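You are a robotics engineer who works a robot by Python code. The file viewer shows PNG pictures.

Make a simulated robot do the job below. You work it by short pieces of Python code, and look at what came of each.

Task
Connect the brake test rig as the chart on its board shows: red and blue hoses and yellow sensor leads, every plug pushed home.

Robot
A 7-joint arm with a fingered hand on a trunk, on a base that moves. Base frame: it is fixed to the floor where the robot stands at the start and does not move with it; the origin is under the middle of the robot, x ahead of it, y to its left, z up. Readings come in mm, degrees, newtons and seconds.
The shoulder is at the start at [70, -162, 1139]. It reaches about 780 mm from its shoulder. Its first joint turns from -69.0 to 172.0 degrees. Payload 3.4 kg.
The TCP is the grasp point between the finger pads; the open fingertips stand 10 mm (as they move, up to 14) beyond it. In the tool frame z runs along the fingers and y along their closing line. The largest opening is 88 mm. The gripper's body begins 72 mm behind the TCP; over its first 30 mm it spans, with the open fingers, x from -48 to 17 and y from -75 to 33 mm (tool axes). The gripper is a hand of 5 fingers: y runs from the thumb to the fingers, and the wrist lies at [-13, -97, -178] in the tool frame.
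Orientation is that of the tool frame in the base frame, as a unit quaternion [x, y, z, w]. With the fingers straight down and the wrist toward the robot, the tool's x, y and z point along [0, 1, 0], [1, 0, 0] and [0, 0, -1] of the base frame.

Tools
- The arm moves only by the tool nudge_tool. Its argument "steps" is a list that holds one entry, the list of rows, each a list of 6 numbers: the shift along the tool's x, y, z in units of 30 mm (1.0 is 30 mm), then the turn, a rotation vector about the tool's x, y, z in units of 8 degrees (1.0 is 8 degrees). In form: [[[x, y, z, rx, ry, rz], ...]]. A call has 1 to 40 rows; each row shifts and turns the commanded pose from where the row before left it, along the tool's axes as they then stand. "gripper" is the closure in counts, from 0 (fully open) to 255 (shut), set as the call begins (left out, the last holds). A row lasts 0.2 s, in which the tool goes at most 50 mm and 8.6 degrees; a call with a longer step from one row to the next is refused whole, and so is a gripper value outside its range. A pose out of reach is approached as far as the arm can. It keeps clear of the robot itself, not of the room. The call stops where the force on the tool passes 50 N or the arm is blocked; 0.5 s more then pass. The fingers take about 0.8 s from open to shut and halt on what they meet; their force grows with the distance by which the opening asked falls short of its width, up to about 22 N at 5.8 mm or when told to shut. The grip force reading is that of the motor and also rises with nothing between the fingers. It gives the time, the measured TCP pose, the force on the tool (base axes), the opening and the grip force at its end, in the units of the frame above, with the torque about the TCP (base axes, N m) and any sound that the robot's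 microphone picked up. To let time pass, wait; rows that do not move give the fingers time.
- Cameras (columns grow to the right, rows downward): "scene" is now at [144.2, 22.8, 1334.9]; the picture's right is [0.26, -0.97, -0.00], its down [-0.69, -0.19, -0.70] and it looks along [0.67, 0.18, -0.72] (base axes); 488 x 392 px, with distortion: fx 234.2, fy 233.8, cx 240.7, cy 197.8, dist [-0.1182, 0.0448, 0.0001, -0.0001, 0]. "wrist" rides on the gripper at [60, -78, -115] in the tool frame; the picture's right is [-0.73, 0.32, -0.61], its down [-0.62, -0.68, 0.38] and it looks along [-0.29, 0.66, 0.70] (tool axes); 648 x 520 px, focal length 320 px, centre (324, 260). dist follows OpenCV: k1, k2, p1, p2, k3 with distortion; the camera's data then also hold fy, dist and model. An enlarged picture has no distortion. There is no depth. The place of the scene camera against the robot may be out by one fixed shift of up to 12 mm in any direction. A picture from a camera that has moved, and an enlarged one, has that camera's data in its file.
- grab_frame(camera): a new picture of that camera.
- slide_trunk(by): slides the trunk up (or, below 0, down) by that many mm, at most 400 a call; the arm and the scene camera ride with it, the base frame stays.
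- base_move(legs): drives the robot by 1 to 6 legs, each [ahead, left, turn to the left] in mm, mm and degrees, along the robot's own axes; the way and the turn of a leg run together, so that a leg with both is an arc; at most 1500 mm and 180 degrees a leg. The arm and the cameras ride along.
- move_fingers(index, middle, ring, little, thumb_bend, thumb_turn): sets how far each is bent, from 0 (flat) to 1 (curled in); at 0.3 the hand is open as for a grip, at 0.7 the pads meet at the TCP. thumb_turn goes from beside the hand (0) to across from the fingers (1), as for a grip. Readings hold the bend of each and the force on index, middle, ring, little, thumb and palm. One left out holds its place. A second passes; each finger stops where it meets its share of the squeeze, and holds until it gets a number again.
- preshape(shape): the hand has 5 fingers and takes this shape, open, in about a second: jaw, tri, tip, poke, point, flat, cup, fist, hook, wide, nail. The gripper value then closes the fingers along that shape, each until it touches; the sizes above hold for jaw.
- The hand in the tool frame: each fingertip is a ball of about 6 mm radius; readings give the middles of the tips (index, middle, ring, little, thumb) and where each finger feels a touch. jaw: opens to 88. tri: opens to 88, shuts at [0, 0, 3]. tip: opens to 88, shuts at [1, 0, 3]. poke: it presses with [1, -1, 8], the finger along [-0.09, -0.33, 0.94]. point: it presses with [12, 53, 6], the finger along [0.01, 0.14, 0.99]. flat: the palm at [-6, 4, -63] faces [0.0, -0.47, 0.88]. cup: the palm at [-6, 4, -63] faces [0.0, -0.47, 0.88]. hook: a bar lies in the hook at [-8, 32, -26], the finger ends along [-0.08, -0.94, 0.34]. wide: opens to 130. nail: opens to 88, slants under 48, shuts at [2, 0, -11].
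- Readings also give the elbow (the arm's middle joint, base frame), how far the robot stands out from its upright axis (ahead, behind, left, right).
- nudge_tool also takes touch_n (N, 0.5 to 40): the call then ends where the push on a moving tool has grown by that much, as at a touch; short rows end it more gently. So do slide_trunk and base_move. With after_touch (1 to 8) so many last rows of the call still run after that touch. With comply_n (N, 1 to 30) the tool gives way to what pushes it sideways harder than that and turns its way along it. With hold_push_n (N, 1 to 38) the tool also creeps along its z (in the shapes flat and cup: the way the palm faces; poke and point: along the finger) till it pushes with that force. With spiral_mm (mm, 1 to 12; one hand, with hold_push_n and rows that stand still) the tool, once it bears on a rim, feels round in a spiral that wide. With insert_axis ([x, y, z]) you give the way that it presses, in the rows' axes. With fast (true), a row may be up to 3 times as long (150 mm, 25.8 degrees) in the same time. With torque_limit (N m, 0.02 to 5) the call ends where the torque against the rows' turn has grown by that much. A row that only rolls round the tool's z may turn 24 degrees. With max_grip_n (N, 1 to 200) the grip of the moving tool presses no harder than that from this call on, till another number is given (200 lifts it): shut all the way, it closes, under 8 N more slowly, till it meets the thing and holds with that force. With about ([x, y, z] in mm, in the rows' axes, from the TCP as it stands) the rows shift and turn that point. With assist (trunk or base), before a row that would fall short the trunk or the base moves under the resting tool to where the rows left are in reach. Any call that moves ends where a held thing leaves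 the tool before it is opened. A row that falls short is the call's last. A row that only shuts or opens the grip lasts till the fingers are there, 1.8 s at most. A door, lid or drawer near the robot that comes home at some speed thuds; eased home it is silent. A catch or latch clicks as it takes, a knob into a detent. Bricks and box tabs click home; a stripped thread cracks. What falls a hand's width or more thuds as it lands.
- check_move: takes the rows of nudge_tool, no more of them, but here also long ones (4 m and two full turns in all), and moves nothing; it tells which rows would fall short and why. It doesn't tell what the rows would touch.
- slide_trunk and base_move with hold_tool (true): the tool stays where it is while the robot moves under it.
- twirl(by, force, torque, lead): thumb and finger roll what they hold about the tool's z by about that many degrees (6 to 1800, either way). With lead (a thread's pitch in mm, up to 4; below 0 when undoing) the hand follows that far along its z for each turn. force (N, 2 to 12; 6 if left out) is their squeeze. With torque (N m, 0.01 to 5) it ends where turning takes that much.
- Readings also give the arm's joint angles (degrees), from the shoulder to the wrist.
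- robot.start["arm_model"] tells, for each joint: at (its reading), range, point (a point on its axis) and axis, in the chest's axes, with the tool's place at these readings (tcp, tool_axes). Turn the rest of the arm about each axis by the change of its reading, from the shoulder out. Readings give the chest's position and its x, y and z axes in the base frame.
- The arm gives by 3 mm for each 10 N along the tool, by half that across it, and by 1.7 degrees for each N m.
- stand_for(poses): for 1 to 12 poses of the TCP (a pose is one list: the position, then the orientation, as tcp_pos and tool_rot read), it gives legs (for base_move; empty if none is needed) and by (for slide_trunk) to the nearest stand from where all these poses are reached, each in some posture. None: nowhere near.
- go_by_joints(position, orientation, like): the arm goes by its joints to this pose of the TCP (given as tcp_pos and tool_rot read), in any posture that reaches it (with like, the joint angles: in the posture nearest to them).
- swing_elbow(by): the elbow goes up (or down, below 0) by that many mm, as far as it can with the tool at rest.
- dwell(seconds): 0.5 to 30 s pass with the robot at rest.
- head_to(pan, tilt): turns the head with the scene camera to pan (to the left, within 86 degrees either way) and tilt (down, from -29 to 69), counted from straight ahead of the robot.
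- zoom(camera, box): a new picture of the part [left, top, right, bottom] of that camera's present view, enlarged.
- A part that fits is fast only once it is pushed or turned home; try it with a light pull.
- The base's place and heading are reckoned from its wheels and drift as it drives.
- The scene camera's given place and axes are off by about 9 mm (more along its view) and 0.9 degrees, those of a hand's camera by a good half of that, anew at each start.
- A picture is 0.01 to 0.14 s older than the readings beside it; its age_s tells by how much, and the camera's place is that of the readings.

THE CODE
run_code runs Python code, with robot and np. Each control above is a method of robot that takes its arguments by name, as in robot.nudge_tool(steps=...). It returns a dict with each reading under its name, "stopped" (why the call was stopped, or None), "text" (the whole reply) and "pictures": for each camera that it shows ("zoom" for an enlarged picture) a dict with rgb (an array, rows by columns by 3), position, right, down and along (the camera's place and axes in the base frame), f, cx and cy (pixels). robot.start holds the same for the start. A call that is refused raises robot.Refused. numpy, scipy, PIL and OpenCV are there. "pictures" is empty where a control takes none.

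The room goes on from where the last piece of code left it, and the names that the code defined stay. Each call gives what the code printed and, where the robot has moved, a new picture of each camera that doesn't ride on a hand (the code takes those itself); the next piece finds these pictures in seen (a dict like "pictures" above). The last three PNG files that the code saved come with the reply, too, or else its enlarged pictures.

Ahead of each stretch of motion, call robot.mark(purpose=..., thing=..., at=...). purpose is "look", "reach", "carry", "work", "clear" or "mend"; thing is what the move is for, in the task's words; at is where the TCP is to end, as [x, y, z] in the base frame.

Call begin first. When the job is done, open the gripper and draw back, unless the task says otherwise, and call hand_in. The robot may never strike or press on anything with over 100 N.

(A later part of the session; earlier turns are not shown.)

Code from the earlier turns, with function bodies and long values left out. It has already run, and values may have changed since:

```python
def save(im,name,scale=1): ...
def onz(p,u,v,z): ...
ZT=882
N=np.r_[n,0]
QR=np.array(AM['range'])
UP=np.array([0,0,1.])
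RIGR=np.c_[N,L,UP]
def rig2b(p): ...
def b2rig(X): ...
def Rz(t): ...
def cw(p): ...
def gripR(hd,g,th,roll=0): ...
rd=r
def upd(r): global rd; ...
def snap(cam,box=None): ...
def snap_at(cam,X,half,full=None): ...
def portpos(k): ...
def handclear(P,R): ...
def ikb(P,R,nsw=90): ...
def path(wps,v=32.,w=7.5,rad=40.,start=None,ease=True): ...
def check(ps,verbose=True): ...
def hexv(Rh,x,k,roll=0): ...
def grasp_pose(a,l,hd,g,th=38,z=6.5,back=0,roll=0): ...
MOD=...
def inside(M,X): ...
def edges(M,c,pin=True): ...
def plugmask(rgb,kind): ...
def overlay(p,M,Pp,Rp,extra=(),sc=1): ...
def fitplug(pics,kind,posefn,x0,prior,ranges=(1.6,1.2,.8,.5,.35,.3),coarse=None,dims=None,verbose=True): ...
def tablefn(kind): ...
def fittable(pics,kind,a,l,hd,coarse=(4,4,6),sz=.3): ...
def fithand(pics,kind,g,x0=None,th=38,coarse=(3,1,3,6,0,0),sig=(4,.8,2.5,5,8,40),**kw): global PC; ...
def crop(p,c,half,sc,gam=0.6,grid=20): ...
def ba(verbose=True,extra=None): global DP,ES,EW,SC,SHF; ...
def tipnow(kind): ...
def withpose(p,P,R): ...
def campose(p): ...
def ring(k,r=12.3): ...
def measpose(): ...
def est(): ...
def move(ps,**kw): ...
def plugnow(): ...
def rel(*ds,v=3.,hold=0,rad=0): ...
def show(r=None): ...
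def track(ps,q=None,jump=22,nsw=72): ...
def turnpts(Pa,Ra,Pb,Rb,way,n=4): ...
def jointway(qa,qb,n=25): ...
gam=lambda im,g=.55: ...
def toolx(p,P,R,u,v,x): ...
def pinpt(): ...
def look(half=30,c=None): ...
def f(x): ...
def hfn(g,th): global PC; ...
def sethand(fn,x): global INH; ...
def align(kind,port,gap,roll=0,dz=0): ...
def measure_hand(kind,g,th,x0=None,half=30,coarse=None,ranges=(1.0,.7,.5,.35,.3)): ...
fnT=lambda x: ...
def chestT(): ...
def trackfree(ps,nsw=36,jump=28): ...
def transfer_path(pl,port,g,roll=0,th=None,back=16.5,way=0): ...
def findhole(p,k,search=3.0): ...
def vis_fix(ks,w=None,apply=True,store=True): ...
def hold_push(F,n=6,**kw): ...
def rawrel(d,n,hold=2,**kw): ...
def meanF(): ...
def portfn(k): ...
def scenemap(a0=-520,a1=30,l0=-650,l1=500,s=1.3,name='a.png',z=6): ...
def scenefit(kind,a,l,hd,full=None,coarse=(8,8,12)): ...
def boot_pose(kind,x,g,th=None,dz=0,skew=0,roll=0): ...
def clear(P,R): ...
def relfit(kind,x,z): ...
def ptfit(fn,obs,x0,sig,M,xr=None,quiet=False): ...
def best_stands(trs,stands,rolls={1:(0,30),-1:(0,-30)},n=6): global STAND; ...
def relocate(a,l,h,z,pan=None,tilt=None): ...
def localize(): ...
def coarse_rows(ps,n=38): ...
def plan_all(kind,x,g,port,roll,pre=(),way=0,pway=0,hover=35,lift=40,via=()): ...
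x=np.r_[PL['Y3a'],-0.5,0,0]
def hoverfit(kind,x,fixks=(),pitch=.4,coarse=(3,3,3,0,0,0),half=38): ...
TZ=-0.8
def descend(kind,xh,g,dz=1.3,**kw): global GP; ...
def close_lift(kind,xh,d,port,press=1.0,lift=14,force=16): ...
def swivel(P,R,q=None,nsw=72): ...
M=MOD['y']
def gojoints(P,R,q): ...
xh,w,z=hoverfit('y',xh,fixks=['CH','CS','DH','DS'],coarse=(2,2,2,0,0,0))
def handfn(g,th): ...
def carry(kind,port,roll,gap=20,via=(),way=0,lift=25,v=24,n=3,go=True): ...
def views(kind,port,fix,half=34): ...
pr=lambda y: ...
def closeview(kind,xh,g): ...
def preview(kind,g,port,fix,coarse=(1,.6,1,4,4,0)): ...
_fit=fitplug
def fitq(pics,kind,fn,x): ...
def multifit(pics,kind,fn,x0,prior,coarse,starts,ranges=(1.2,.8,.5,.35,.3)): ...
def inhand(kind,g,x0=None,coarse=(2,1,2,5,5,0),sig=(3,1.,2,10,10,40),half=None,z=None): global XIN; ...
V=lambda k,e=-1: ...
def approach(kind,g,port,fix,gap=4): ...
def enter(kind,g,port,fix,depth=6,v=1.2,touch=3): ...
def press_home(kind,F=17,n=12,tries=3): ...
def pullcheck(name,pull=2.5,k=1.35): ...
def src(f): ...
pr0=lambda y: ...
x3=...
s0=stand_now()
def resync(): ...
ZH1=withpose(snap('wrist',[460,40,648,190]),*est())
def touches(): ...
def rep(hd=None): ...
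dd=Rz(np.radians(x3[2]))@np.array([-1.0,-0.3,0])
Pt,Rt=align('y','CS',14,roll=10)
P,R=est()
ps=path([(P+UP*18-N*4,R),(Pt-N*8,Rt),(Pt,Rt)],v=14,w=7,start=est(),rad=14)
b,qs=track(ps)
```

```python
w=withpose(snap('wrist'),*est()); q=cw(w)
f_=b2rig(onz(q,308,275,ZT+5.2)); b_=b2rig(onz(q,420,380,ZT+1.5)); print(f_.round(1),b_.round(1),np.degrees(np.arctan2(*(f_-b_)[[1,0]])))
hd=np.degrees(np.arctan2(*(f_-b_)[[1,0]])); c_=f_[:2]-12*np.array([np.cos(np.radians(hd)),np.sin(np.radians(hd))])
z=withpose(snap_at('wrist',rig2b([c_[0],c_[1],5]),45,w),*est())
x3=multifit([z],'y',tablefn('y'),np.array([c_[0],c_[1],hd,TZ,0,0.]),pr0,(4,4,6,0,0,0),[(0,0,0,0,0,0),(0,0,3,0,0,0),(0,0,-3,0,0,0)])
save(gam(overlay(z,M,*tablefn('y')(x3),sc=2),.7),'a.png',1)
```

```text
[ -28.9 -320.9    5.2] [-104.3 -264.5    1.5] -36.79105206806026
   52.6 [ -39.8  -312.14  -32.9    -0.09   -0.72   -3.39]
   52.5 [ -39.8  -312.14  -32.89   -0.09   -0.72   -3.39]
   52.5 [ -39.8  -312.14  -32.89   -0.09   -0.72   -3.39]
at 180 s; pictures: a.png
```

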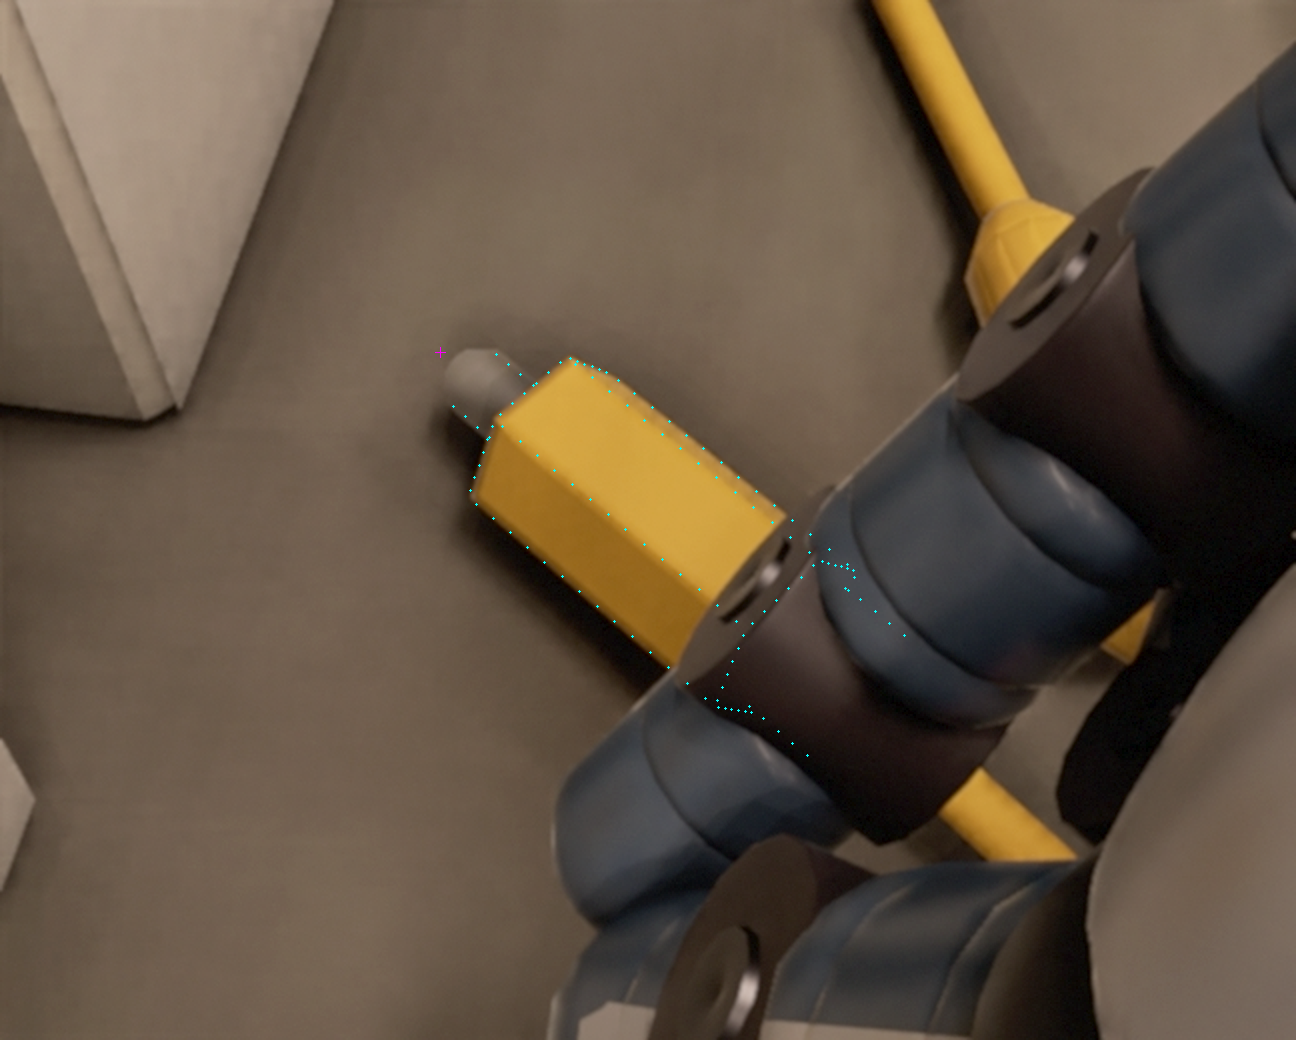

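```python
q=cw(z)
A=b2rig(onz(q,1003/2,205/2,ZT+5.6)); print('boot end',A.round(1))
print('front corner',b2rig(onz(q,1130/2,662/2,ZT+5.2)).round(1), b2rig(onz(q,1130/2,662/2,ZT-0.8)).round(1))
for hd in (110,118,125):
    x4=np.array([A[0]+23*np.cos(np.radians(hd)),A[1]+23*np.sin(np.radians(hd)),hd,TZ,0,0]); print(x4.round(1))
x4=np.array([A[0]+23*np.cos(np.radians(118)),A[1]+23*np.sin(np.radians(118)),118,TZ,0,0])
save(gam(overlay(z,M,*tablefn('y')(x4),sc=2),.6),'a.png',1)
```

```text
boot end [ -58.9 -344.2    5.6]
front corner [ -72.7 -307.1    5.2] [ -72.3 -310.7   -0.8]
[ -66.8 -322.6  110.    -0.8    0.     0. ]
[ -69.7 -323.9  118.    -0.8    0.     0. ]
[ -72.1 -325.3  125.    -0.8    0.     0. ]
at 180 s; pictures: a.png
```

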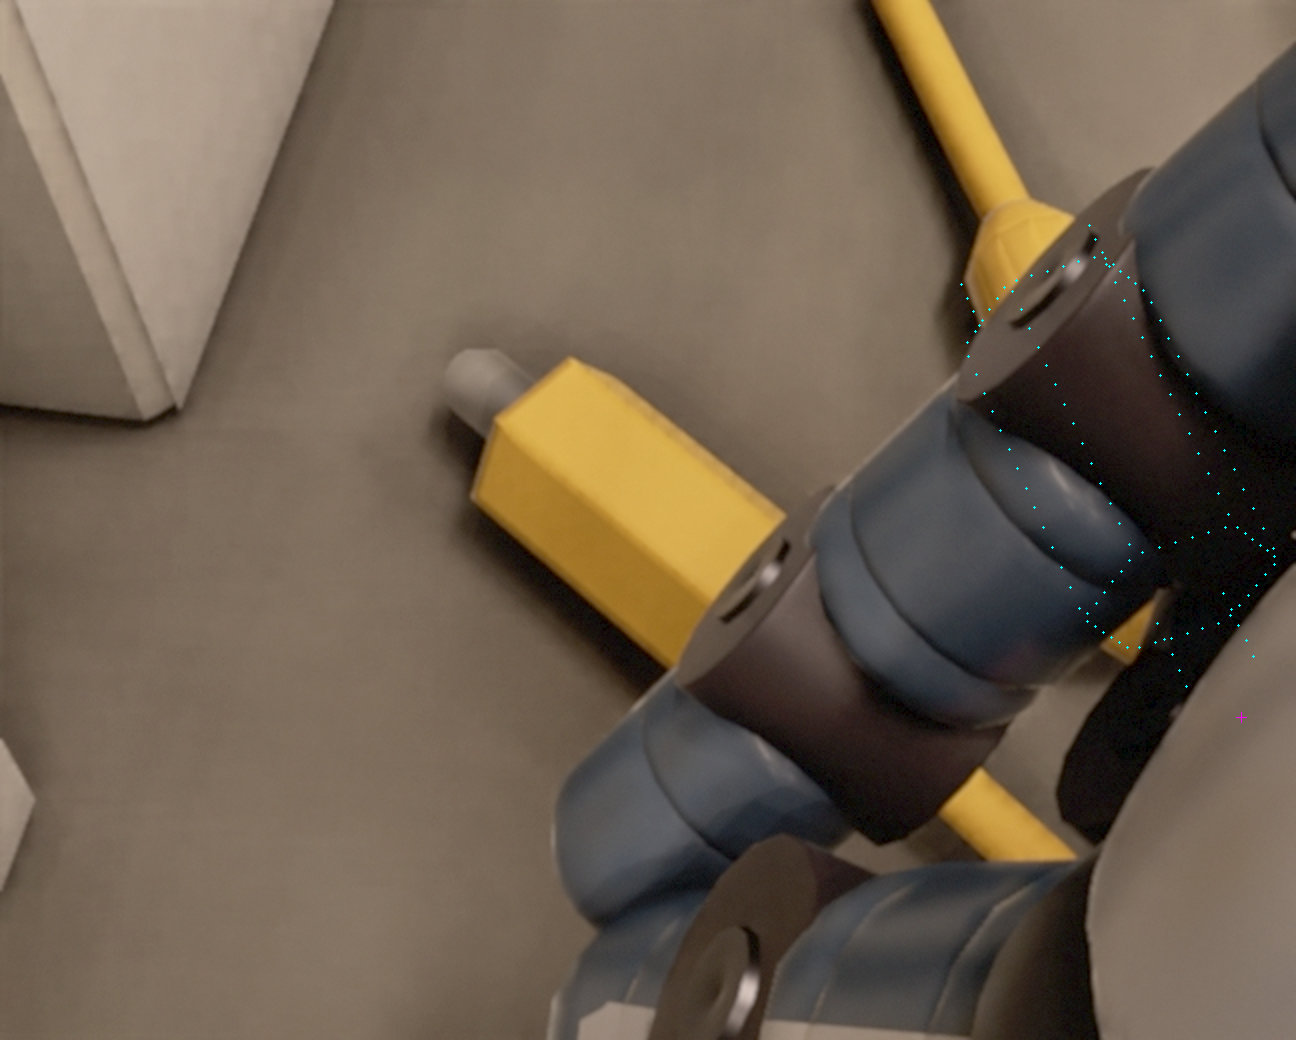

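```python
TH=45; BACK=5; PIN=np.array([0.5,-0.8,3.0])
x3[3:]=[TZ,0,0]
Pg,Rg=boot_pose('y',x3,1,roll=4)
robot.mark(purpose='mend',thing='pick up the dropped yellow plug for RUEDA C S',at=Pg.tolist())
ps=path([(Pg+UP*26,Rg),(Pg+UP*17,Rg)],start=est(),v=16,rad=10)
b,qs=track(ps+[(Pg,Rg)]); print(b,qs[-1].round()); print(clear(Pg,Rg))
if check(ps+[(Pg,Rg)]):
    move(ps,gripper=195); print(rd['fingertips'])
    d,(Pp,Rp)=closeview('y',x3,1)
```

```text
12.262817573935363 [  62.   55. -130.   48.   61.  -57. -160.]
[70 61 31 22 18 36 12 32 46  6 20 11 14  4  8  3  6 28 23 19 17 56 55 49 50]
7 rows; hand clearance 2.5 | every row is in reach
meas-plan [ 0.  -0.5 -0.8] 0.49 t 181.5 tcp(rig) [ -46.7 -309.3   23.1] F(rig) [ 0.6 -0.3 -0.3] w 19.4 gf 0.1 ff [0.1, 0.0, 0.0, 0.0, 0.0, 0.0] q [63, 59, -123, 54, 55, -62, -161]
[[0.5, 16.7, 5.3], [-6.7, -3.2, -39.4], [-20.9, -6.0, -47.1], [-31.0, -6.8, -51.8], [-0.6, -17.0, 1.7]]
fit [-0.24 -0.99 -0.1  -1.31  0.17 -0.68] inliers 64 of 111
boot - pinch (along,left,up) [  0.11   0.11 -15.65] [0.5, 16.7, 5.3] [-0.6, -17.0, 1.7]
at 182 s; pictures: scene, a.png
```

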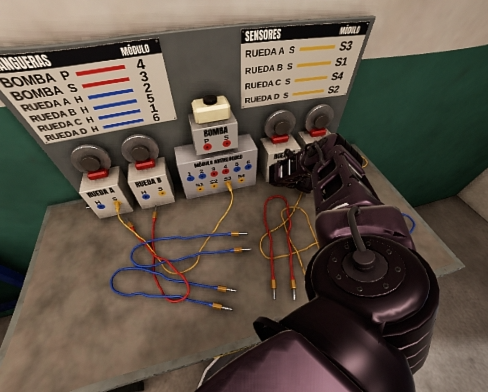

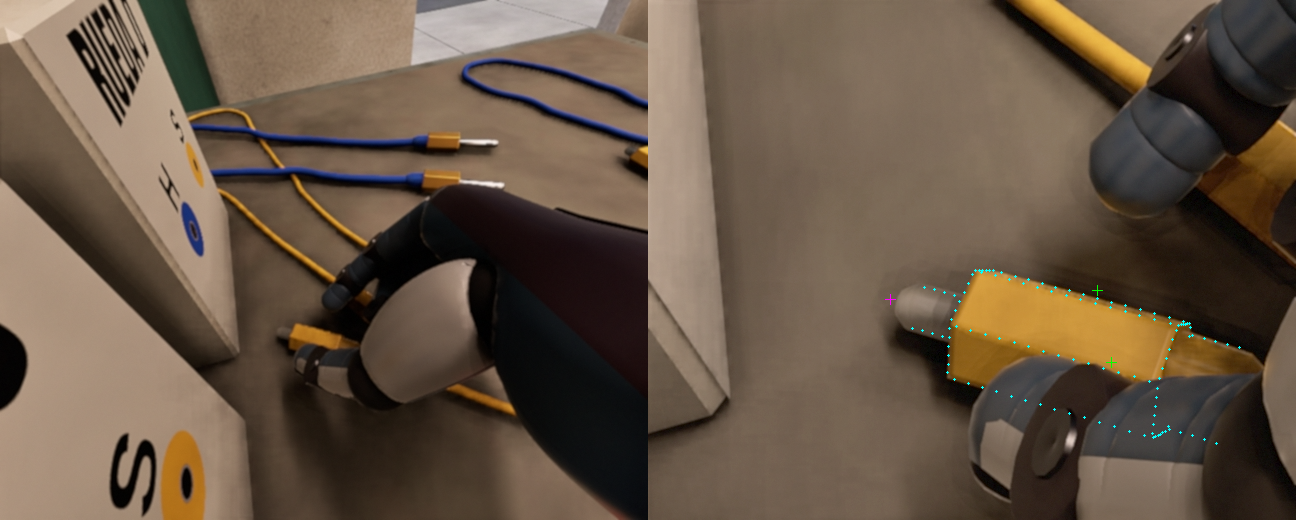

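```python
def rowv(d):
    P,R=est(); return (R.T@(RIGR@np.array(d,float))/30).tolist()+[0,0,0]
def rows(rs,**kw):
    r=upd(robot.nudge_tool(steps=[rs],**kw)); resync(); show(); return r
Z6=[0]*6
def land(h,press=2.6,dxy=(0,0)):
    """go down h mm to the table (touch), then press on"""
    n=max(1,int(round((h-5)/4))); rs=[rowv((dxy[0]/n,dxy[1]/n,-(h-5)/n))]*n+[rowv((0,0,-1.6))]*6+[rowv((0,0,-press)),Z6]
    return rows(rs,touch_n=3,after_touch=2)
land(15.6); rep(x3[2])
rows([Z6]*6,gripper=255,max_grip_n=22); rep(x3[2])
w,z=look(30); save(gam(z['rgb'],.7),'a.png',1.5)
```

```text
t 184.0 tcp(rig) [ -46.1 -310.1   10.9] F(rig) [-0.6  0.8  0.9] w 21.9 gf 0.1 ff [0.7, 0.0, 0.2, 0.0, 0.0, 0.0] q [60, 57, -122, 49, 56, -60, -162]
   > touch: [[-4.0, 16.8, 9.2], -, -, -, -]
   > a touch in row 6; it went on from row 10
  tip 0 [-0.2 16.6  3.3] z 7.81 touch(along,left,up) [ 1.4  0.3 -6.9] f 0.7
  tip 4 [ -0.6 -17.    1.7] z 11.14 touch(along,left,up) None f 0.0
t 186.2 tcp(rig) [ -47.7 -309.5   11.5] F(rig) [ 0.2 -0.4  3.1] w 7.7 gf 22.4 ff [17.0, 0.0, 0.0, 0.0, 17.3, 0.0] q [60, 57, -122, 50, 56, -60, -162]
   mean F(rig) [ 0.2 -0.1  1.8]
   > touch: [[-0.7, 3.4, 4.4], -, -, -, [-1.4, -6.4, 3.2]]
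  tip 0 [1.5 6.9 1.7] z 11.49 touch(along,left,up) [ 0.4  3.7 -3.2] f 17.0
  tip 4 [ 0.9 -9.5  0.9] z 12.84 touch(along,left,up) [-0.  -2.9 -3.5] f 17.3
at 186 s; pictures: scene, a.png
```

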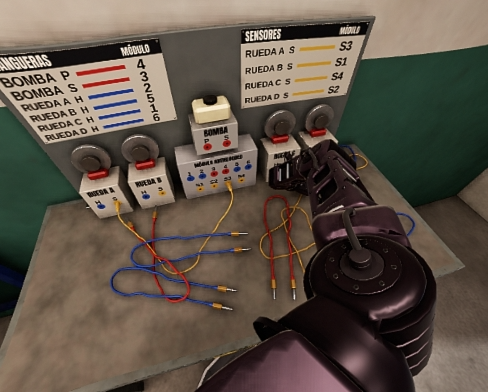

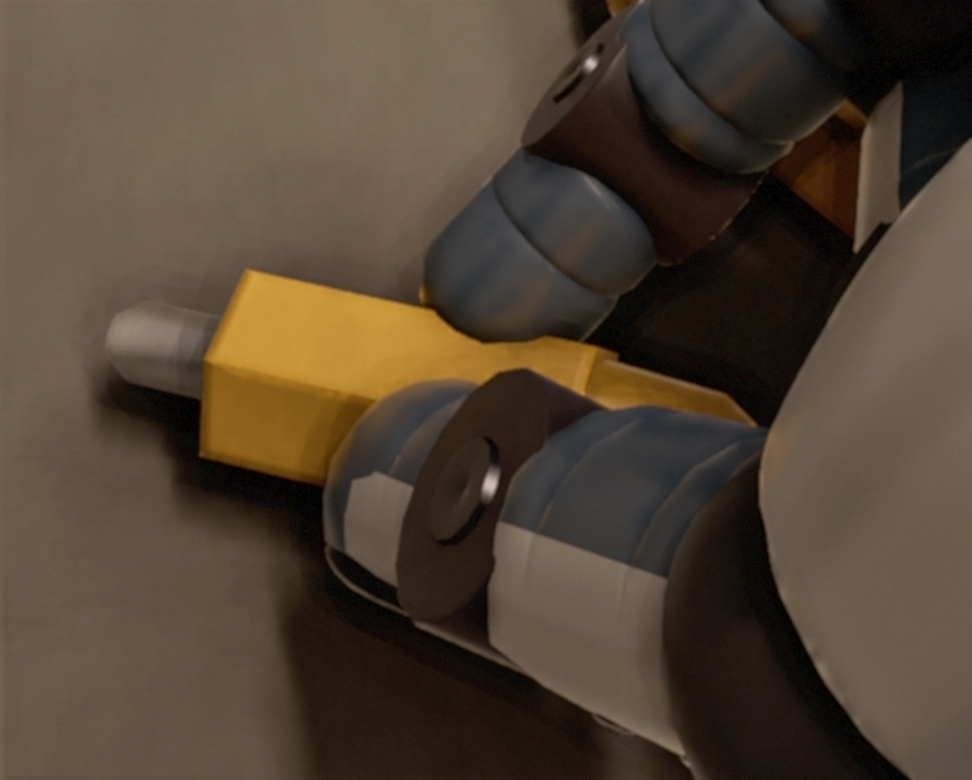

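```python
rows([Z6,Z6,rowv((0,0,-2.8)),rowv((0,0,-2.7)),Z6,Z6],gripper=195); rep(x3[2])
d,(Pp,Rp)=closeview('y',x3,1)
```

```text
t 188.6 tcp(rig) [ -48.3 -310.5    9.1] F(rig) [ 0.6  0.4 11.9] w 19.0 gf 0.1 ff [11.2, 0.0, 0.1, 0.1, 0.1, 0.1] q [59, 56, -122, 48, 57, -60, -162]
   mean F(rig) [-0.2 -0.3 10.3]
   > touch: [[-3.6, 14.2, 9.7], -, -, -, -]
  tip 0 [ 1.  13.8  3.1] z 7.21 touch(along,left,up) [ 1.4  0.1 -7.9] f 11.2
  tip 4 [ -0.6 -16.2   2.8] z 8.34 touch(along,left,up) None f 0.1
fit [ 0.09 -1.01 -0.01  1.89  0.78 -0.52] inliers 69 of 110
boot - pinch (along,left,up) [ 1.63  1.08 -1.72] [1.0, 13.8, 3.1] [-0.6, -16.2, 2.8]
at 189 s; pictures: scene, a.png
```

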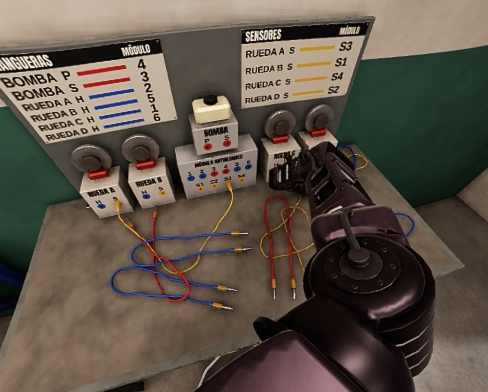

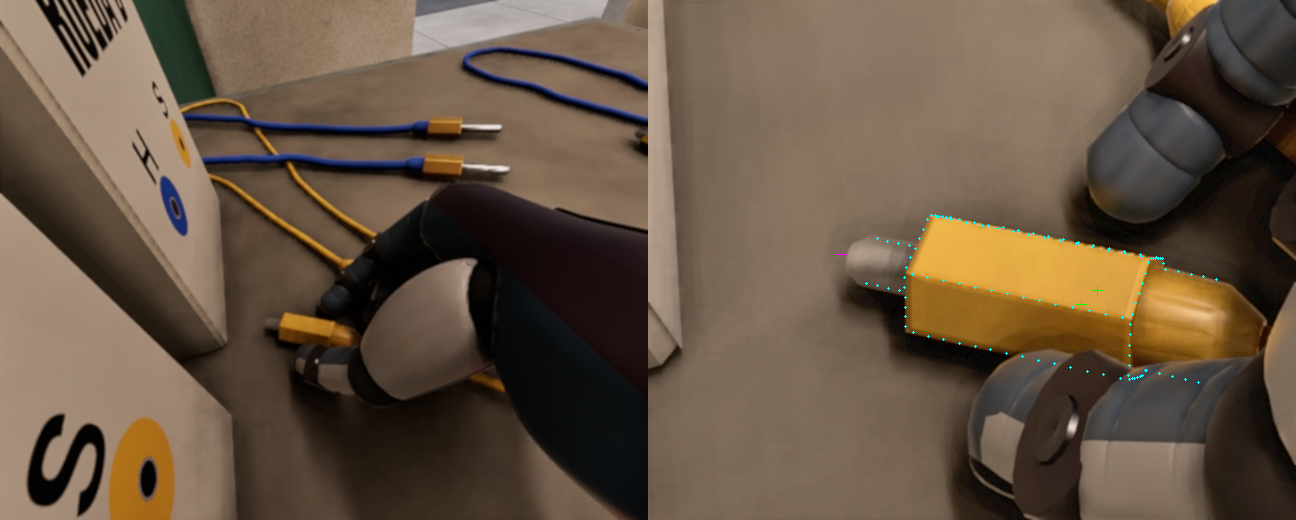

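```python
rows([Z6]*8,gripper=255,max_grip_n=22); rep(x3[2])
w,z=look(30); save(gam(z['rgb'],.7),'a.png',1.5)
```

```text
t 191.2 tcp(rig) [ -49.2 -311.4    9.4] F(rig) [ 0.3 -2.8 10.3] w 6.5 gf 21.7 ff [22.8, 0.0, 0.0, 0.0, 20.6, 0.0] q [59, 56, -122, 48, 57, -60, -162]
   mean F(rig) [-0.6 -1.8 10.8]
   > touch: [[-0.4, 7.5, 4.7], -, -, -, [-1.0, -6.2, 3.6]]
  tip 0 [0.8 9.1 3.1] z 7.84 touch(along,left,up) [ 0.3  1.7 -1.9] f 22.8
  tip 4 [ 0.3 -8.6  1.7] z 9.73 touch(along,left,up) [ 0.4 -2.2 -2.4] f 20.6
at 191 s; pictures: scene, a.png
```

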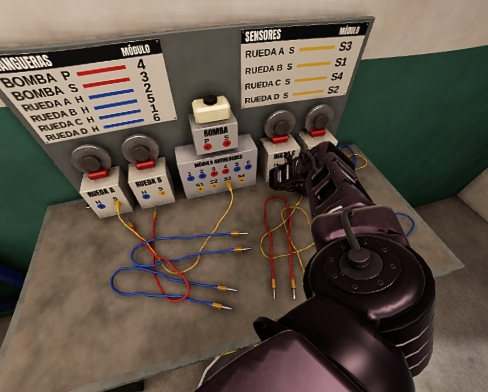

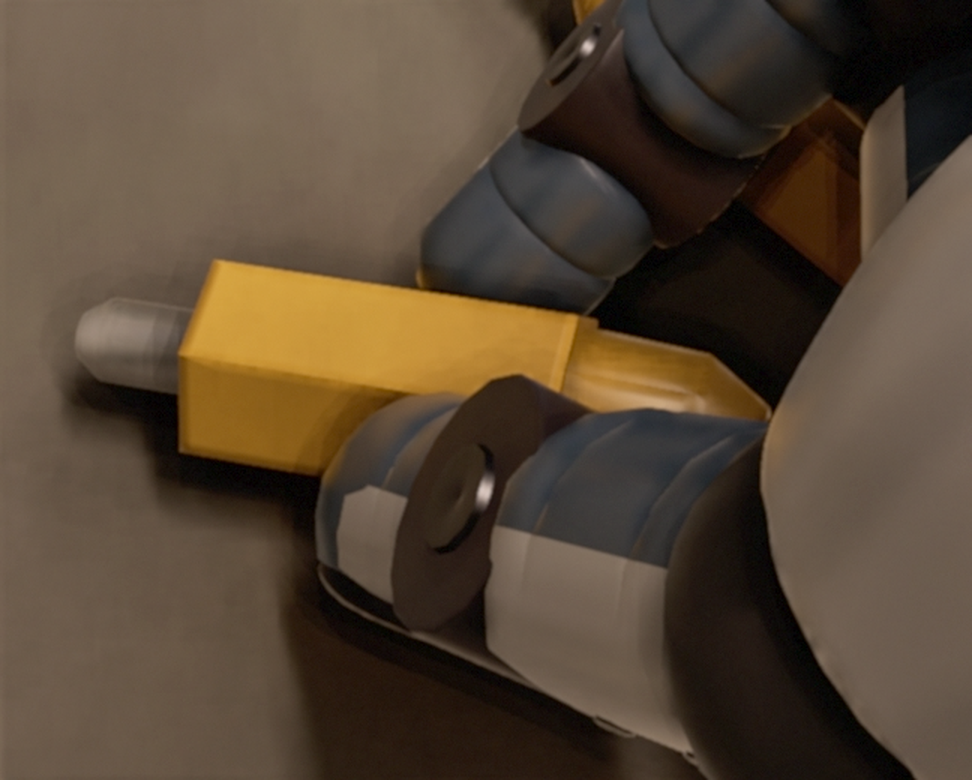

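```python
robot.mark(purpose='work',thing='roll the yellow plug flats-on between the fingers',at=(est()[0]+RIGR@np.array([0,20,0])).tolist())
rows([rowv((0,0,-1.0)),Z6]+[rowv((0,20/14,0))]*14,max_grip_n=8); rep(x3[2])
w,z=look(30); save(gam(z['rgb'],.7),'a.png',1.5)
```

```text
t 194.9 tcp(rig) [ -49.4 -292.1    8.3] F(rig) [-0.1 -4.7 11.6] w 7.6 gf 8.2 ff [14.3, 0.0, 0.0, 0.0, 7.8, 0.0] q [60, 55, -122, 50, 56, -63, -160]
   > touch: [[-1.2, 7.8, 4.8], -, -, -, [-1.0, -5.6, 3.6]]
  tip 0 [ 1.  10.1  2.7] z 7.42 touch(along,left,up) [-0.   2.5 -2.9] f 14.3
  tip 4 [ 2.3 -9.   2.6] z 9.73 touch(along,left,up) [-1.6 -3.2 -3.3] f 7.8
at 195 s; pictures: scene, a.png
```

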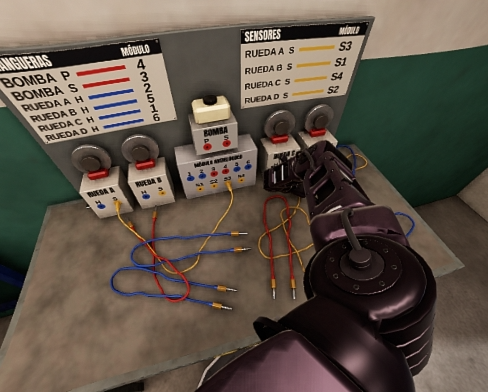

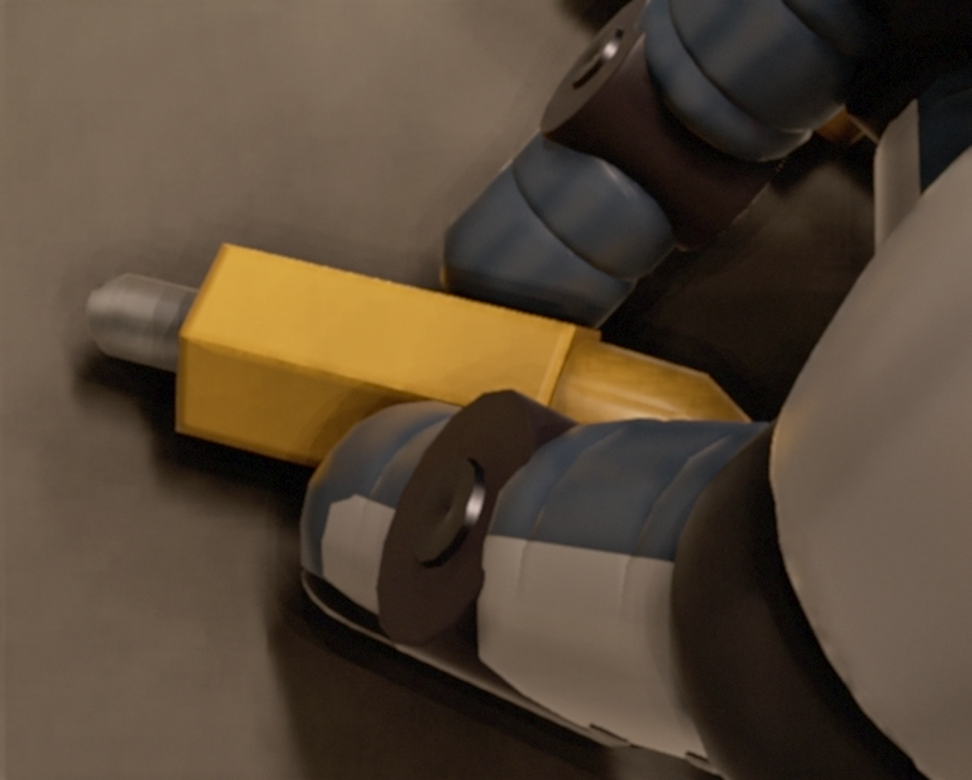

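```python
def pose_at(a,l,hd,th,roll,z=6.5,g=1):
    R=RIGR@gripR(hd,g,th,roll); return rig2b([a,l,z+TZ])-R@PIN,R
for a_,l_,hd in ((-135,-280,-20),(-140,-285,-33),(-125,-280,-5)):
  for zz in (445,480,520):
    STAND=(s0[0],s0[1],s0[2],zz)
    A=pose_at(a_,l_,hd,30,4); B=pose_at(a_,l_,hd,0,7); C=pose_at(a_,l_,hd,45,0,8)
    Ri=RIGR@gripR(0,1,33,10); D=(portpos('CS')-N*17-Ri@PIN,Ri)
    pp=path([A,B,C,(C[0]+UP*30,C[1]),(D[0]-N*30,Ri),D],start=est(),v=30,w=8,rad=0,ease=False)
    Q,m=ikb(*est(),72); i=np.abs(Q-np.array(rd['joint angles'])).max(1).argmin()
    b,qs=track(pp,q=Q[i]); b2,q2=trackfree(pp)
    print(a_,l_,hd,zz,'clear',round(handclear(*B)),clear(*B)[-8:].min(),round(b),None if qs is None else qs[[4,8,-1]].round().tolist(),round(b2))
STAND=None
# hose dimensions
xh=np.array([-152,-407,150,TZ,0,0.])
for Rh in (7.5,7.8,8.1,8.4):
    MOD['h']['Rh']=Rh
    x=_fit([ZH1],'h',tablefn('h'),xh,pr0,coarse=(4,4,4,0,0,0),verbose=False); print(Rh,x.round(2),round(fitq([ZH1],'h',tablefn('h'),x),1))
MOD['h']['Rh']=8.1
x=_fit([ZH1],'h',tablefn('h'),xh,pr0,coarse=(4,4,4,0,0,0)); save(gam(overlay(ZH1,MOD['h'],*tablefn('h')(x),sc=2),.7),'a.png')
```

```text
-135 -280 -20 445 clear 8 27 -999 [[61.0, 11.0, 113.0, 76.0, -84.0, -38.0, 59.0], [61.0, 10.0, 114.0, 78.0, -82.0, -34.0, 58.0], [65.0, 14.0, 110.0, 70.0, -53.0, -32.0, 29.0]] 22
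-135 -280 -20 480 clear 8 27 -999 [[52.0, 11.0, 107.0, 68.0, -79.0, -42.0, 68.0], [54.0, 10.0, 111.0, 70.0, -82.0, -36.0, 67.0], [53.0, 14.0, 100.0, 63.0, -49.0, -35.0, 44.0]] 23
Traceback (most recent call last):
  File "code151", line 9, in <module>
    Q,m=ikb(*est(),72); i=np.abs(Q-np.array(rd['joint angles'])).max(1).argmin()
                          ~~~~~~~~~~~~~~~~~~~~~~~~~~~~~~~~~~~~~~~~~~~~~~~~~~~~^^
ValueError: attempt to get argmin of an empty sequence
at 195 s; pictures: none, as the robot has not moved
```

```python
STAND=None
xh=np.array([-152,-407,150,TZ,0,0.])
for Rh in (7.5,7.8,8.1,8.4):
    MOD['h']['Rh']=Rh
    x=_fit([ZH1],'h',tablefn('h'),xh,pr0,coarse=(4,4,4,0,0,0),verbose=False); print(Rh,x.round(2),round(fitq([ZH1],'h',tablefn('h'),x),1))
MOD['h']['Rh']=8.1
x=_fit([ZH1],'h',tablefn('h'),xh,pr0,coarse=(4,4,4,0,0,0)); save(gam(overlay(ZH1,MOD['h'],*tablefn('h')(x),sc=2),.7),'a.png')
def tpath(pl,port,roll,way=0,th0=0,thi=33,back=5,g=1):
    a,l,hd=pl; a-=back*np.cos(np.radians(hd)); l-=back*np.sin(np.radians(hd))
    B=pose_at(a,l,hd,th0,6,g=g); C=pose_at(a,l,hd,45,0,8,g=g); Ri=RIGR@gripR(0,g,thi,roll); D=portpos(port)-N*(12+back)-Ri@PIN
    return path([B,C,(C[0]+UP*40,C[1])]+turnpts(C[0]+UP*40,C[1],D-N*50,Ri,way,3)+[(D,Ri)],start=(B[0]+UP*40,B[1]),v=50,w=12,ease=False,rad=0)
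def stands2(trs,stands,rolls=(-10,15,40),n=6,**kw):
    global STAND
    paths=[[((r,wy),pp) for r in rolls for wy in ((1,-1) if abs(pl[2])>135 else (0,)) for pp in [tpath(pl,port,r,wy,**kw)] if handclear(*pp[-1])>3] for pl,port in trs]; out=[]
    try:
      for st in stands:
        STAND=st; row=[]
        for alts in paths:
            row.append(max(((trackfree(ps),k) for k,ps in alts),key=lambda t:t[0][0]))
            if row[-1][0][0]<3: break
        out.append((min(r[0][0] for r in row),st,row))
    finally: STAND=None
    out.sort(key=lambda t:-t[0])
    for m,st,row in out[:n]: print(np.round(st).astype(int).tolist(),round(m),[(round(b),k,None if q is None else q[0].round().astype(int).tolist()) for (b,q),k in row])
    return out
o=stands2([((-130,-282,-20),'CS')],[(s0[0],s0[1],s0[2],z_) for z_ in (340,400,445,500)])
print(QR)
```

```text
7.5 [-154.33 -406.19  149.33   -0.63   -3.45    0.8 ] 106.5
7.8 [-154.26 -406.03  148.82   -0.76    3.76    0.18] 108.8
8.1 [-153.78 -405.42  149.02   -0.72    1.75   -0.4 ] 102.8
8.4 [-154.85 -406.8   149.98   -2.94    0.82    0.06] 98.9
fit [-153.78 -405.42  149.02   -0.72    1.75   -0.4 ] inliers 77 of 138
[-681, 76, 30, 500] 27 [(27, (-10, 0), [61, 20, 114, 58, -104, -50, 70])]
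[-681, 76, 30, 445] 22 [(22, (40, 0), [69, 17, 112, 69, -105, -50, 61])]
[-681, 76, 30, 400] 21 [(21, (40, 0), [81, 19, 116, 76, -116, -45, 59])]
[-681, 76, 30, 340] 21 [(21, (40, 0), [90, 17, 112, 82, -121, -47, 56])]
[[ -66.  170.]
 [ -23.  147.]
 [-147.  147.]
 [   2.  144.]
 [-164.  164.]
 [ -81.   81.]
 [-172.  172.]]
at 195 s; pictures: a.png
```

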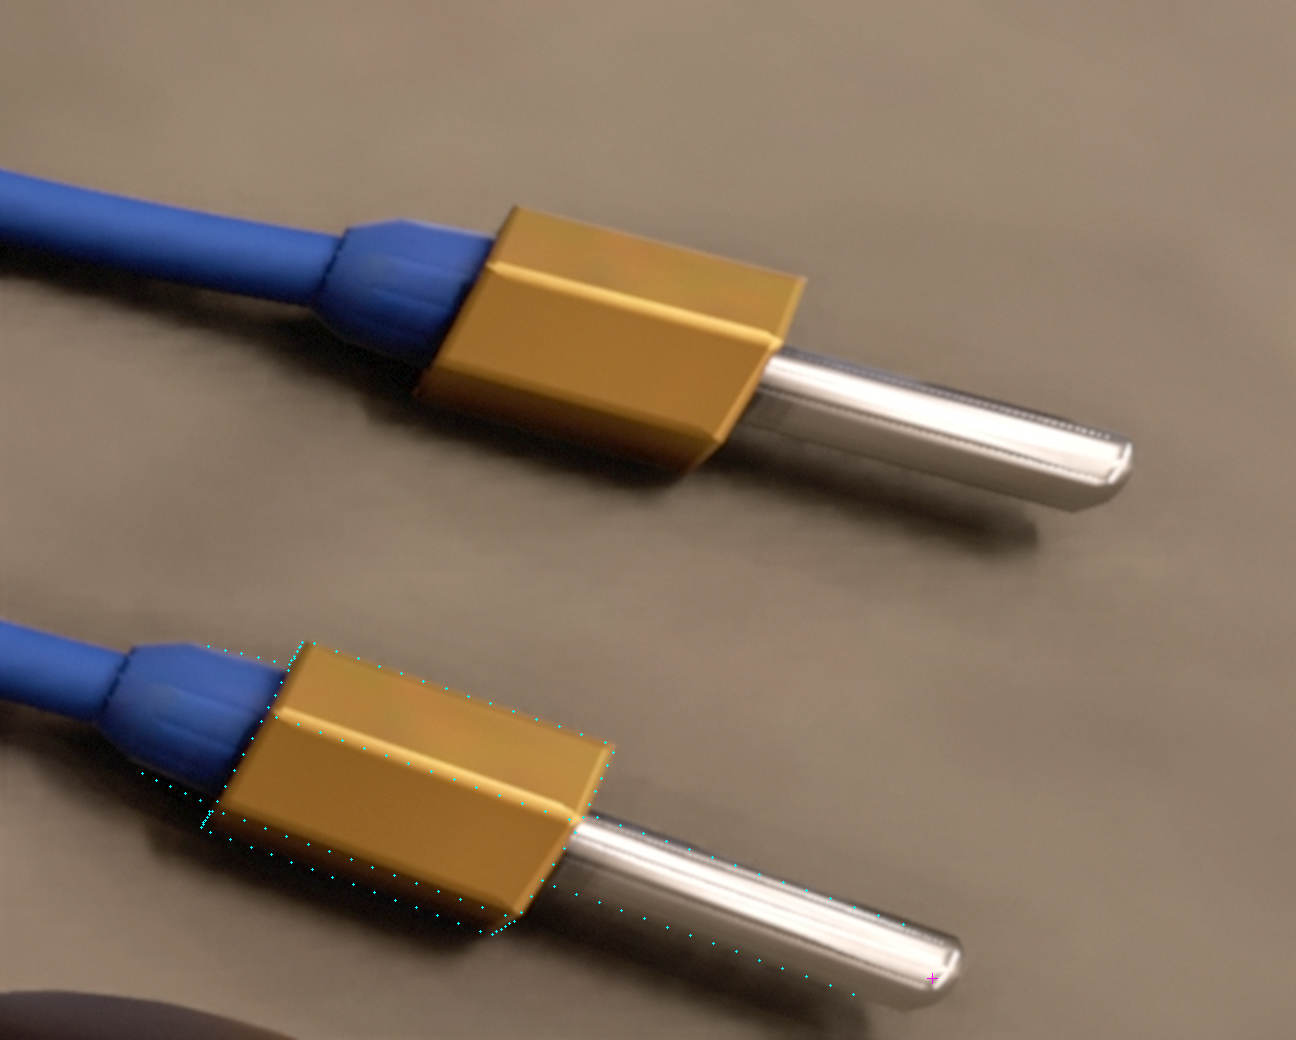

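```python
MOD['h'].update(Rh=7.5,pl=29.7)
P,R=est(); R2_=RIGR@gripR(-24,1,45,4)
Pe=rig2b([-134,-279,b2rig(P)[2]-0.5])
robot.mark(purpose='mend',thing='slide the yellow plug away from the panel to grip it upright',at=Pe.tolist())
ps=path([(rig2b([-70,-280,b2rig(P)[2]-0.5]),R),(Pe,R2_)],start=est(),v=14,rad=12)
b,qs=track(ps); print(b,qs[-1].round())
if check(ps):
    move(ps,max_grip_n=5); rep(-24)
    w,z=look(30); save(np.hstack([gam(w['rgb'],.7),gam(z['rgb'],.7)]),'a.png')
```

```text
12.12026515878831 [  67.   67. -135.   84.   37.  -69. -138.]
9 rows; hand clearance 3.5 | every row is in reach
meas-plan [2.6 3.5 0.9] 0.23 t 197.1 tcp(rig) [-131.6 -275.9    9.1] F(rig) [ 4.9 -0.9 11.6] w 5.8 gf 5.1 ff [11.6, 0.0, 0.2, 0.0, 8.4, 0.0] q [62, 69, -126, 85, 35, -71, -141]
   > touch: [[-1.2, 5.5, 5.9], -, -, -, [2.2, -9.2, 4.1]]
  tip 0 [1.1 7.2 3.1] z 7.78 touch(along,left,up) [ 0.3  2.  -3.5] f 11.6
  tip 4 [  3.1 -13.5   2.8] z 10.92 touch(along,left,up) [ 0.3 -4.2 -1.9] f 8.4
at 197 s; pictures: scene, a.png
```

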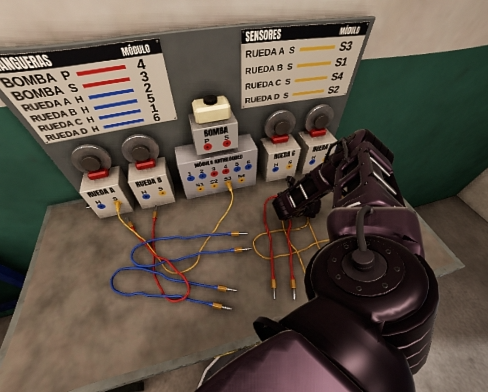

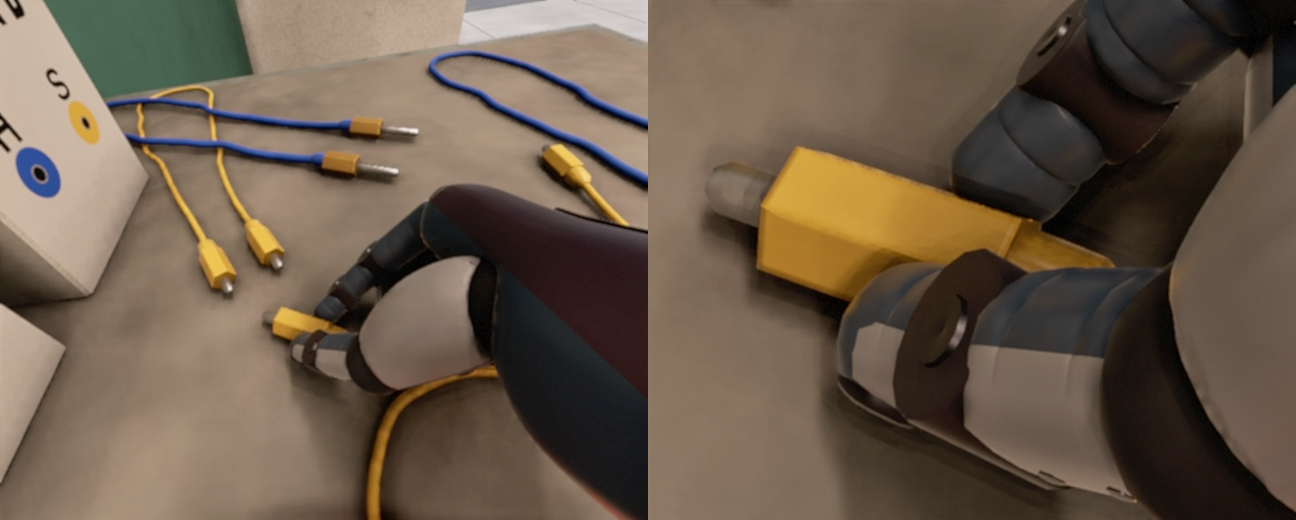

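```python
P,R=est()
move(path([(P+UP*5,R),(P+UP*60,R)],start=est(),v=22,rad=0)[:1]+[(P+UP*2,R),(P+UP*4,R)]+path([(P+UP*70,R)],start=(P+UP*4,R),v=22)[1:],gripper=190)
w=withpose(snap('wrist'),*est()); vis_fix(['CS','DH','DS'],w); w=withpose(w,*est())
def wfit(kind,a,l,hd,w,coarse=(5,5,8,0,0,0),half=40):
    z=withpose(snap_at('wrist',rig2b([a,l,6]),half,w),*est())
    x=multifit([z],kind,tablefn(kind),np.array([a,l,hd,TZ,0,0.]),pr0,coarse,[(0,0,0,0,0,0),(0,0,3,0,0,0),(0,0,-3,0,0,0)])
    return x,gam(overlay(z,MOD[kind],*tablefn(kind)(x)),.7)
x3,i1=wfit('y',-123,-278,-28,w); x4a,i2=wfit('y',-69,-323,116,w); x4b,i3=wfit('y',-99,-333,113,w)
save(np.vstack([np.hstack([gam(w['rgb'],.7),i1]),np.hstack([i2,i3])]),'a.png')
```

```text
meas-plan [-2.7 -0.1 -5. ] 0.54 t 199.0 tcp(rig) [-134.4 -275.6   74. ] F(rig) [ 0.8  0.1 -0.1] w 20.8 gf 0.2 ff [0.0, 0.0, 0.0, 0.0, 0.0, 0.1] q [72, 80, -123, 99, 34, -80, -150]
  hole CS off(l,z) [-0.95  0.06] r 3.29 47
  hole DH off(l,z) [-1.5  -0.19] r 3.7 45
  hole DS off(l,z) [-1.81 -0.41] r 3.21 45
  fix [ 0.59  0.78 -0.42]
   0.0 [-130.5  -285.75  -20.13   -0.8     0.      0.  ]
   0.0 [-130.5  -285.75  -17.13   -0.8     0.      0.  ]
   0.0 [-130.5  -285.75  -23.13   -0.8     0.      0.  ]
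   101.5 [ -73.65 -323.23  116.28   -0.7    -0.4     0.48]
   101.5 [ -73.65 -323.24  116.27   -0.69   -0.43    0.5 ]
   101.4 [ -73.65 -323.24  116.28   -0.69   -0.48    0.5 ]
   92.5 [ -99.95 -335.12  115.43   -0.74    1.14    0.28]
   92.5 [ -99.95 -335.12  115.43   -0.74    1.14    0.28]
   92.0 [ -99.96 -335.11  115.39   -0.74    1.3     0.28]
at 199 s; pictures: scene, a.png
```

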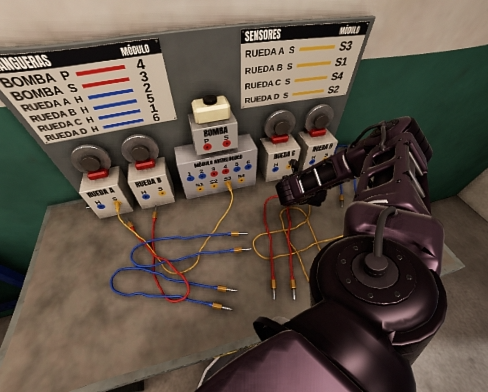

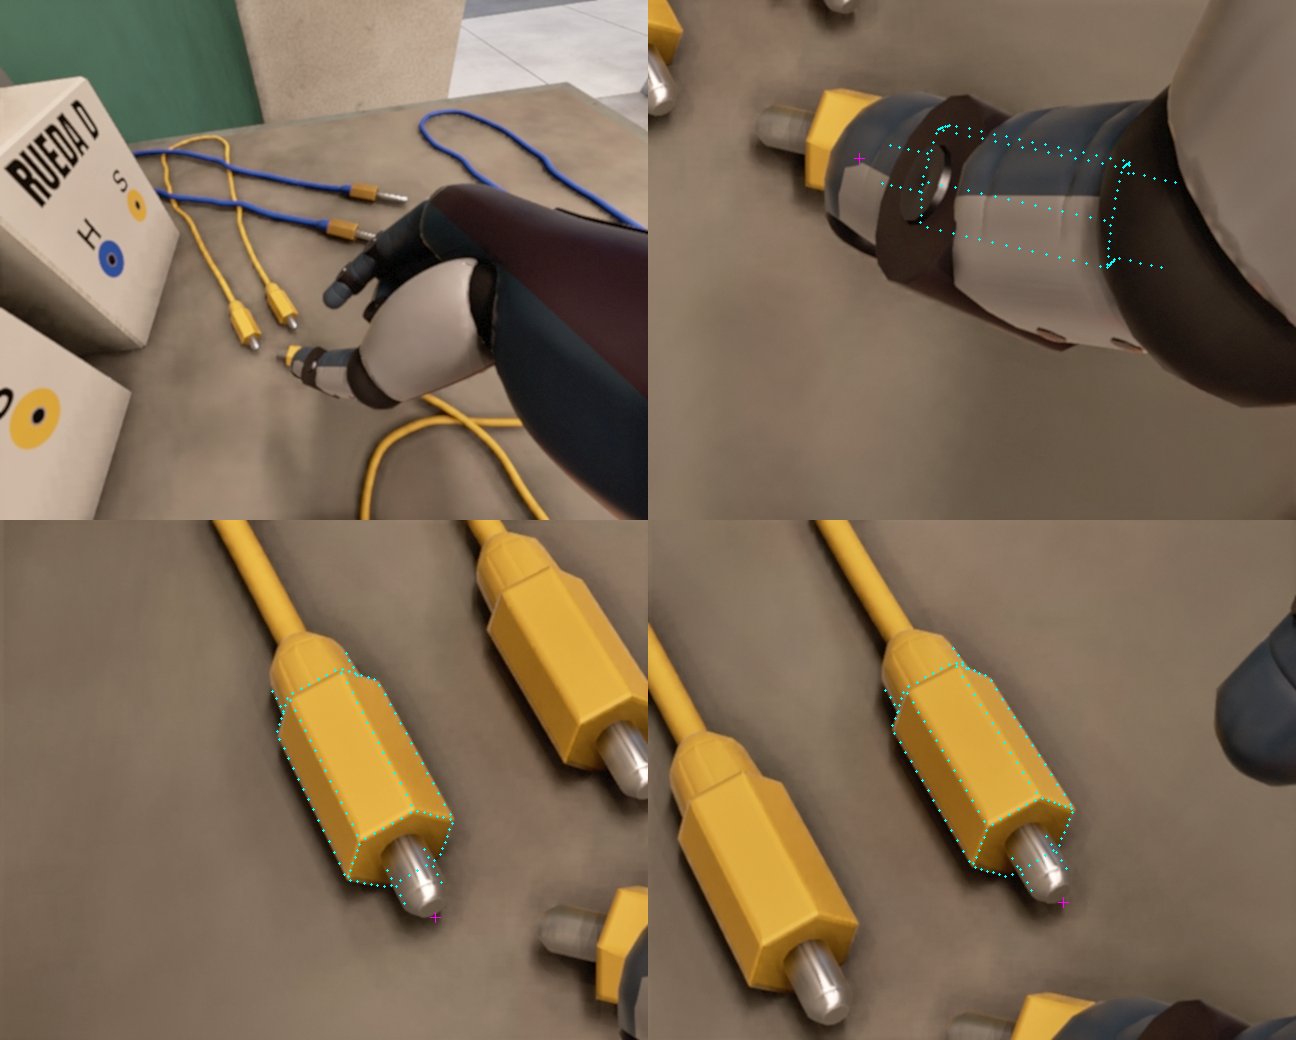

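```python
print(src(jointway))
q=cw(w); tipp=b2rig(onz(q,278,358,ZT+5.2)); print(tipp)
hd=-27; x3=np.array([tipp[0]-22*np.cos(np.radians(hd)),tipp[1]-22*np.sin(np.radians(hd)),hd,TZ,0,0]); print(x3)
def options(ps,nsw=36,jump=28):
    """margin of the best continuation for each start posture"""
    Q,m=ikb(*ps[-1],nsw); val=m.copy()
    for P,R in ps[-2::-1]:
        Q2,m2=ikb(P,R,nsw)
        if len(Q2)==0 or len(Q)==0: return np.zeros((0,7)),np.zeros(0)
        D=np.abs(Q2[:,None]-Q[None]).max(2); val=np.minimum(np.where(D<jump,val[None],-999).max(1),m2); Q=Q2
    return Q,val
pp=tpath(x3[:3],'CS',15); pp=[(pp[0][0]+UP*40-N*15,pp[0][1])]+pp
Q,val=options(pp); q0=np.array(rd['joint angles'])
for i in np.argsort(-val)[:14]:
    print(Q[i].round().astype(int),round(val[i]),end=' '); jointway(q0,Q[i])
```

```text
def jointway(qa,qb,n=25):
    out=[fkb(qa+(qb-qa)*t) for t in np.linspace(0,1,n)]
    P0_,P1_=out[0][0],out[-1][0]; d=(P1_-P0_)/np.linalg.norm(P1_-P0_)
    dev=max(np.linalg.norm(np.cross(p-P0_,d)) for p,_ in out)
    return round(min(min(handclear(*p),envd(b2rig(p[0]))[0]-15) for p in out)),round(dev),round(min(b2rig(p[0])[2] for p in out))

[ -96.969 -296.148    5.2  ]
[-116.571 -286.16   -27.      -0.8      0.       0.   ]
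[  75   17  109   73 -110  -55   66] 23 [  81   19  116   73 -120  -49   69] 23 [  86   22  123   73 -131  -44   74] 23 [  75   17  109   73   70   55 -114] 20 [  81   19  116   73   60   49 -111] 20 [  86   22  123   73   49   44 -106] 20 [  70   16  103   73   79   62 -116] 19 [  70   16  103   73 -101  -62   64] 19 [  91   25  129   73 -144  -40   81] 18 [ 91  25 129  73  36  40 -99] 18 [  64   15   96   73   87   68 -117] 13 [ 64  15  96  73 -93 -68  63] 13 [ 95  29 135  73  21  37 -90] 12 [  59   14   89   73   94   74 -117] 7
at 199 s; pictures: none, as the robot has not moved
```

```python
for i in np.argsort(-val)[:10]:
    print(Q[i].round().astype(int),round(val[i]),jointway(q0,Q[i]))
print('same family')
for i in np.argsort(-val):
    if Q[i][2]<0 and val[i]>-20: print(Q[i].round().astype(int),round(val[i]),jointway(q0,Q[i]))
print(b2rig(pp[0][0]))
```

```text
[  75   17  109   73 -110  -55   66] 23 (149, 531, 177)
[  81   19  116   73 -120  -49   69] 23 (154, 575, 169)
[  86   22  123   73 -131  -44   74] 23 (167, 614, 182)
[  75   17  109   73   70   55 -114] 20 (149, 656, 175)
[  81   19  116   73   60   49 -111] 20 (152, 688, 167)
[  86   22  123   73   49   44 -106] 20 (159, 716, 174)
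[  70   16  103   73   79   62 -116] 19 (148, 621, 204)
[  70   16  103   73 -101  -62   64] 19 (148, 486, 206)
[  91   25  129   73 -144  -40   81] 18 (160, 647, 213)
[ 91  25 129  73  36  40 -99] 18 (160, 741, 187)
same family
[  94   78 -134   73  -97   77  -34] -1 (255, 187, 649)
[  66   81  -98   73 -105   83  -36] -2 (251, 233, 649)
[ 66  81 -98  73  75 -83 144] -6 (268, 63, 649)
[  34   80  -58   73 -112   89  -38] -8 (243, 263, 649)
[ 34  80 -58  73  68 -89 142] -8 (268, 59, 649)
[ 108   74 -155   73  -90   70  -34] -8 (255, 163, 649)
[ 16  76 -32  73  60 -95 140] -14 (268, 46, 649)
[  16   76  -32   73 -120   95  -40] -14 (238, 263, 649)
[   8   71  -16   73   52 -100  136] -19 (268, 31, 649)
[   8   71  -16   73 -128  100  -44] -19 (236, 256, 649)
[-136.975 -284.651   88.6  ]
at 199 s; pictures: none, as the robot has not moved
```

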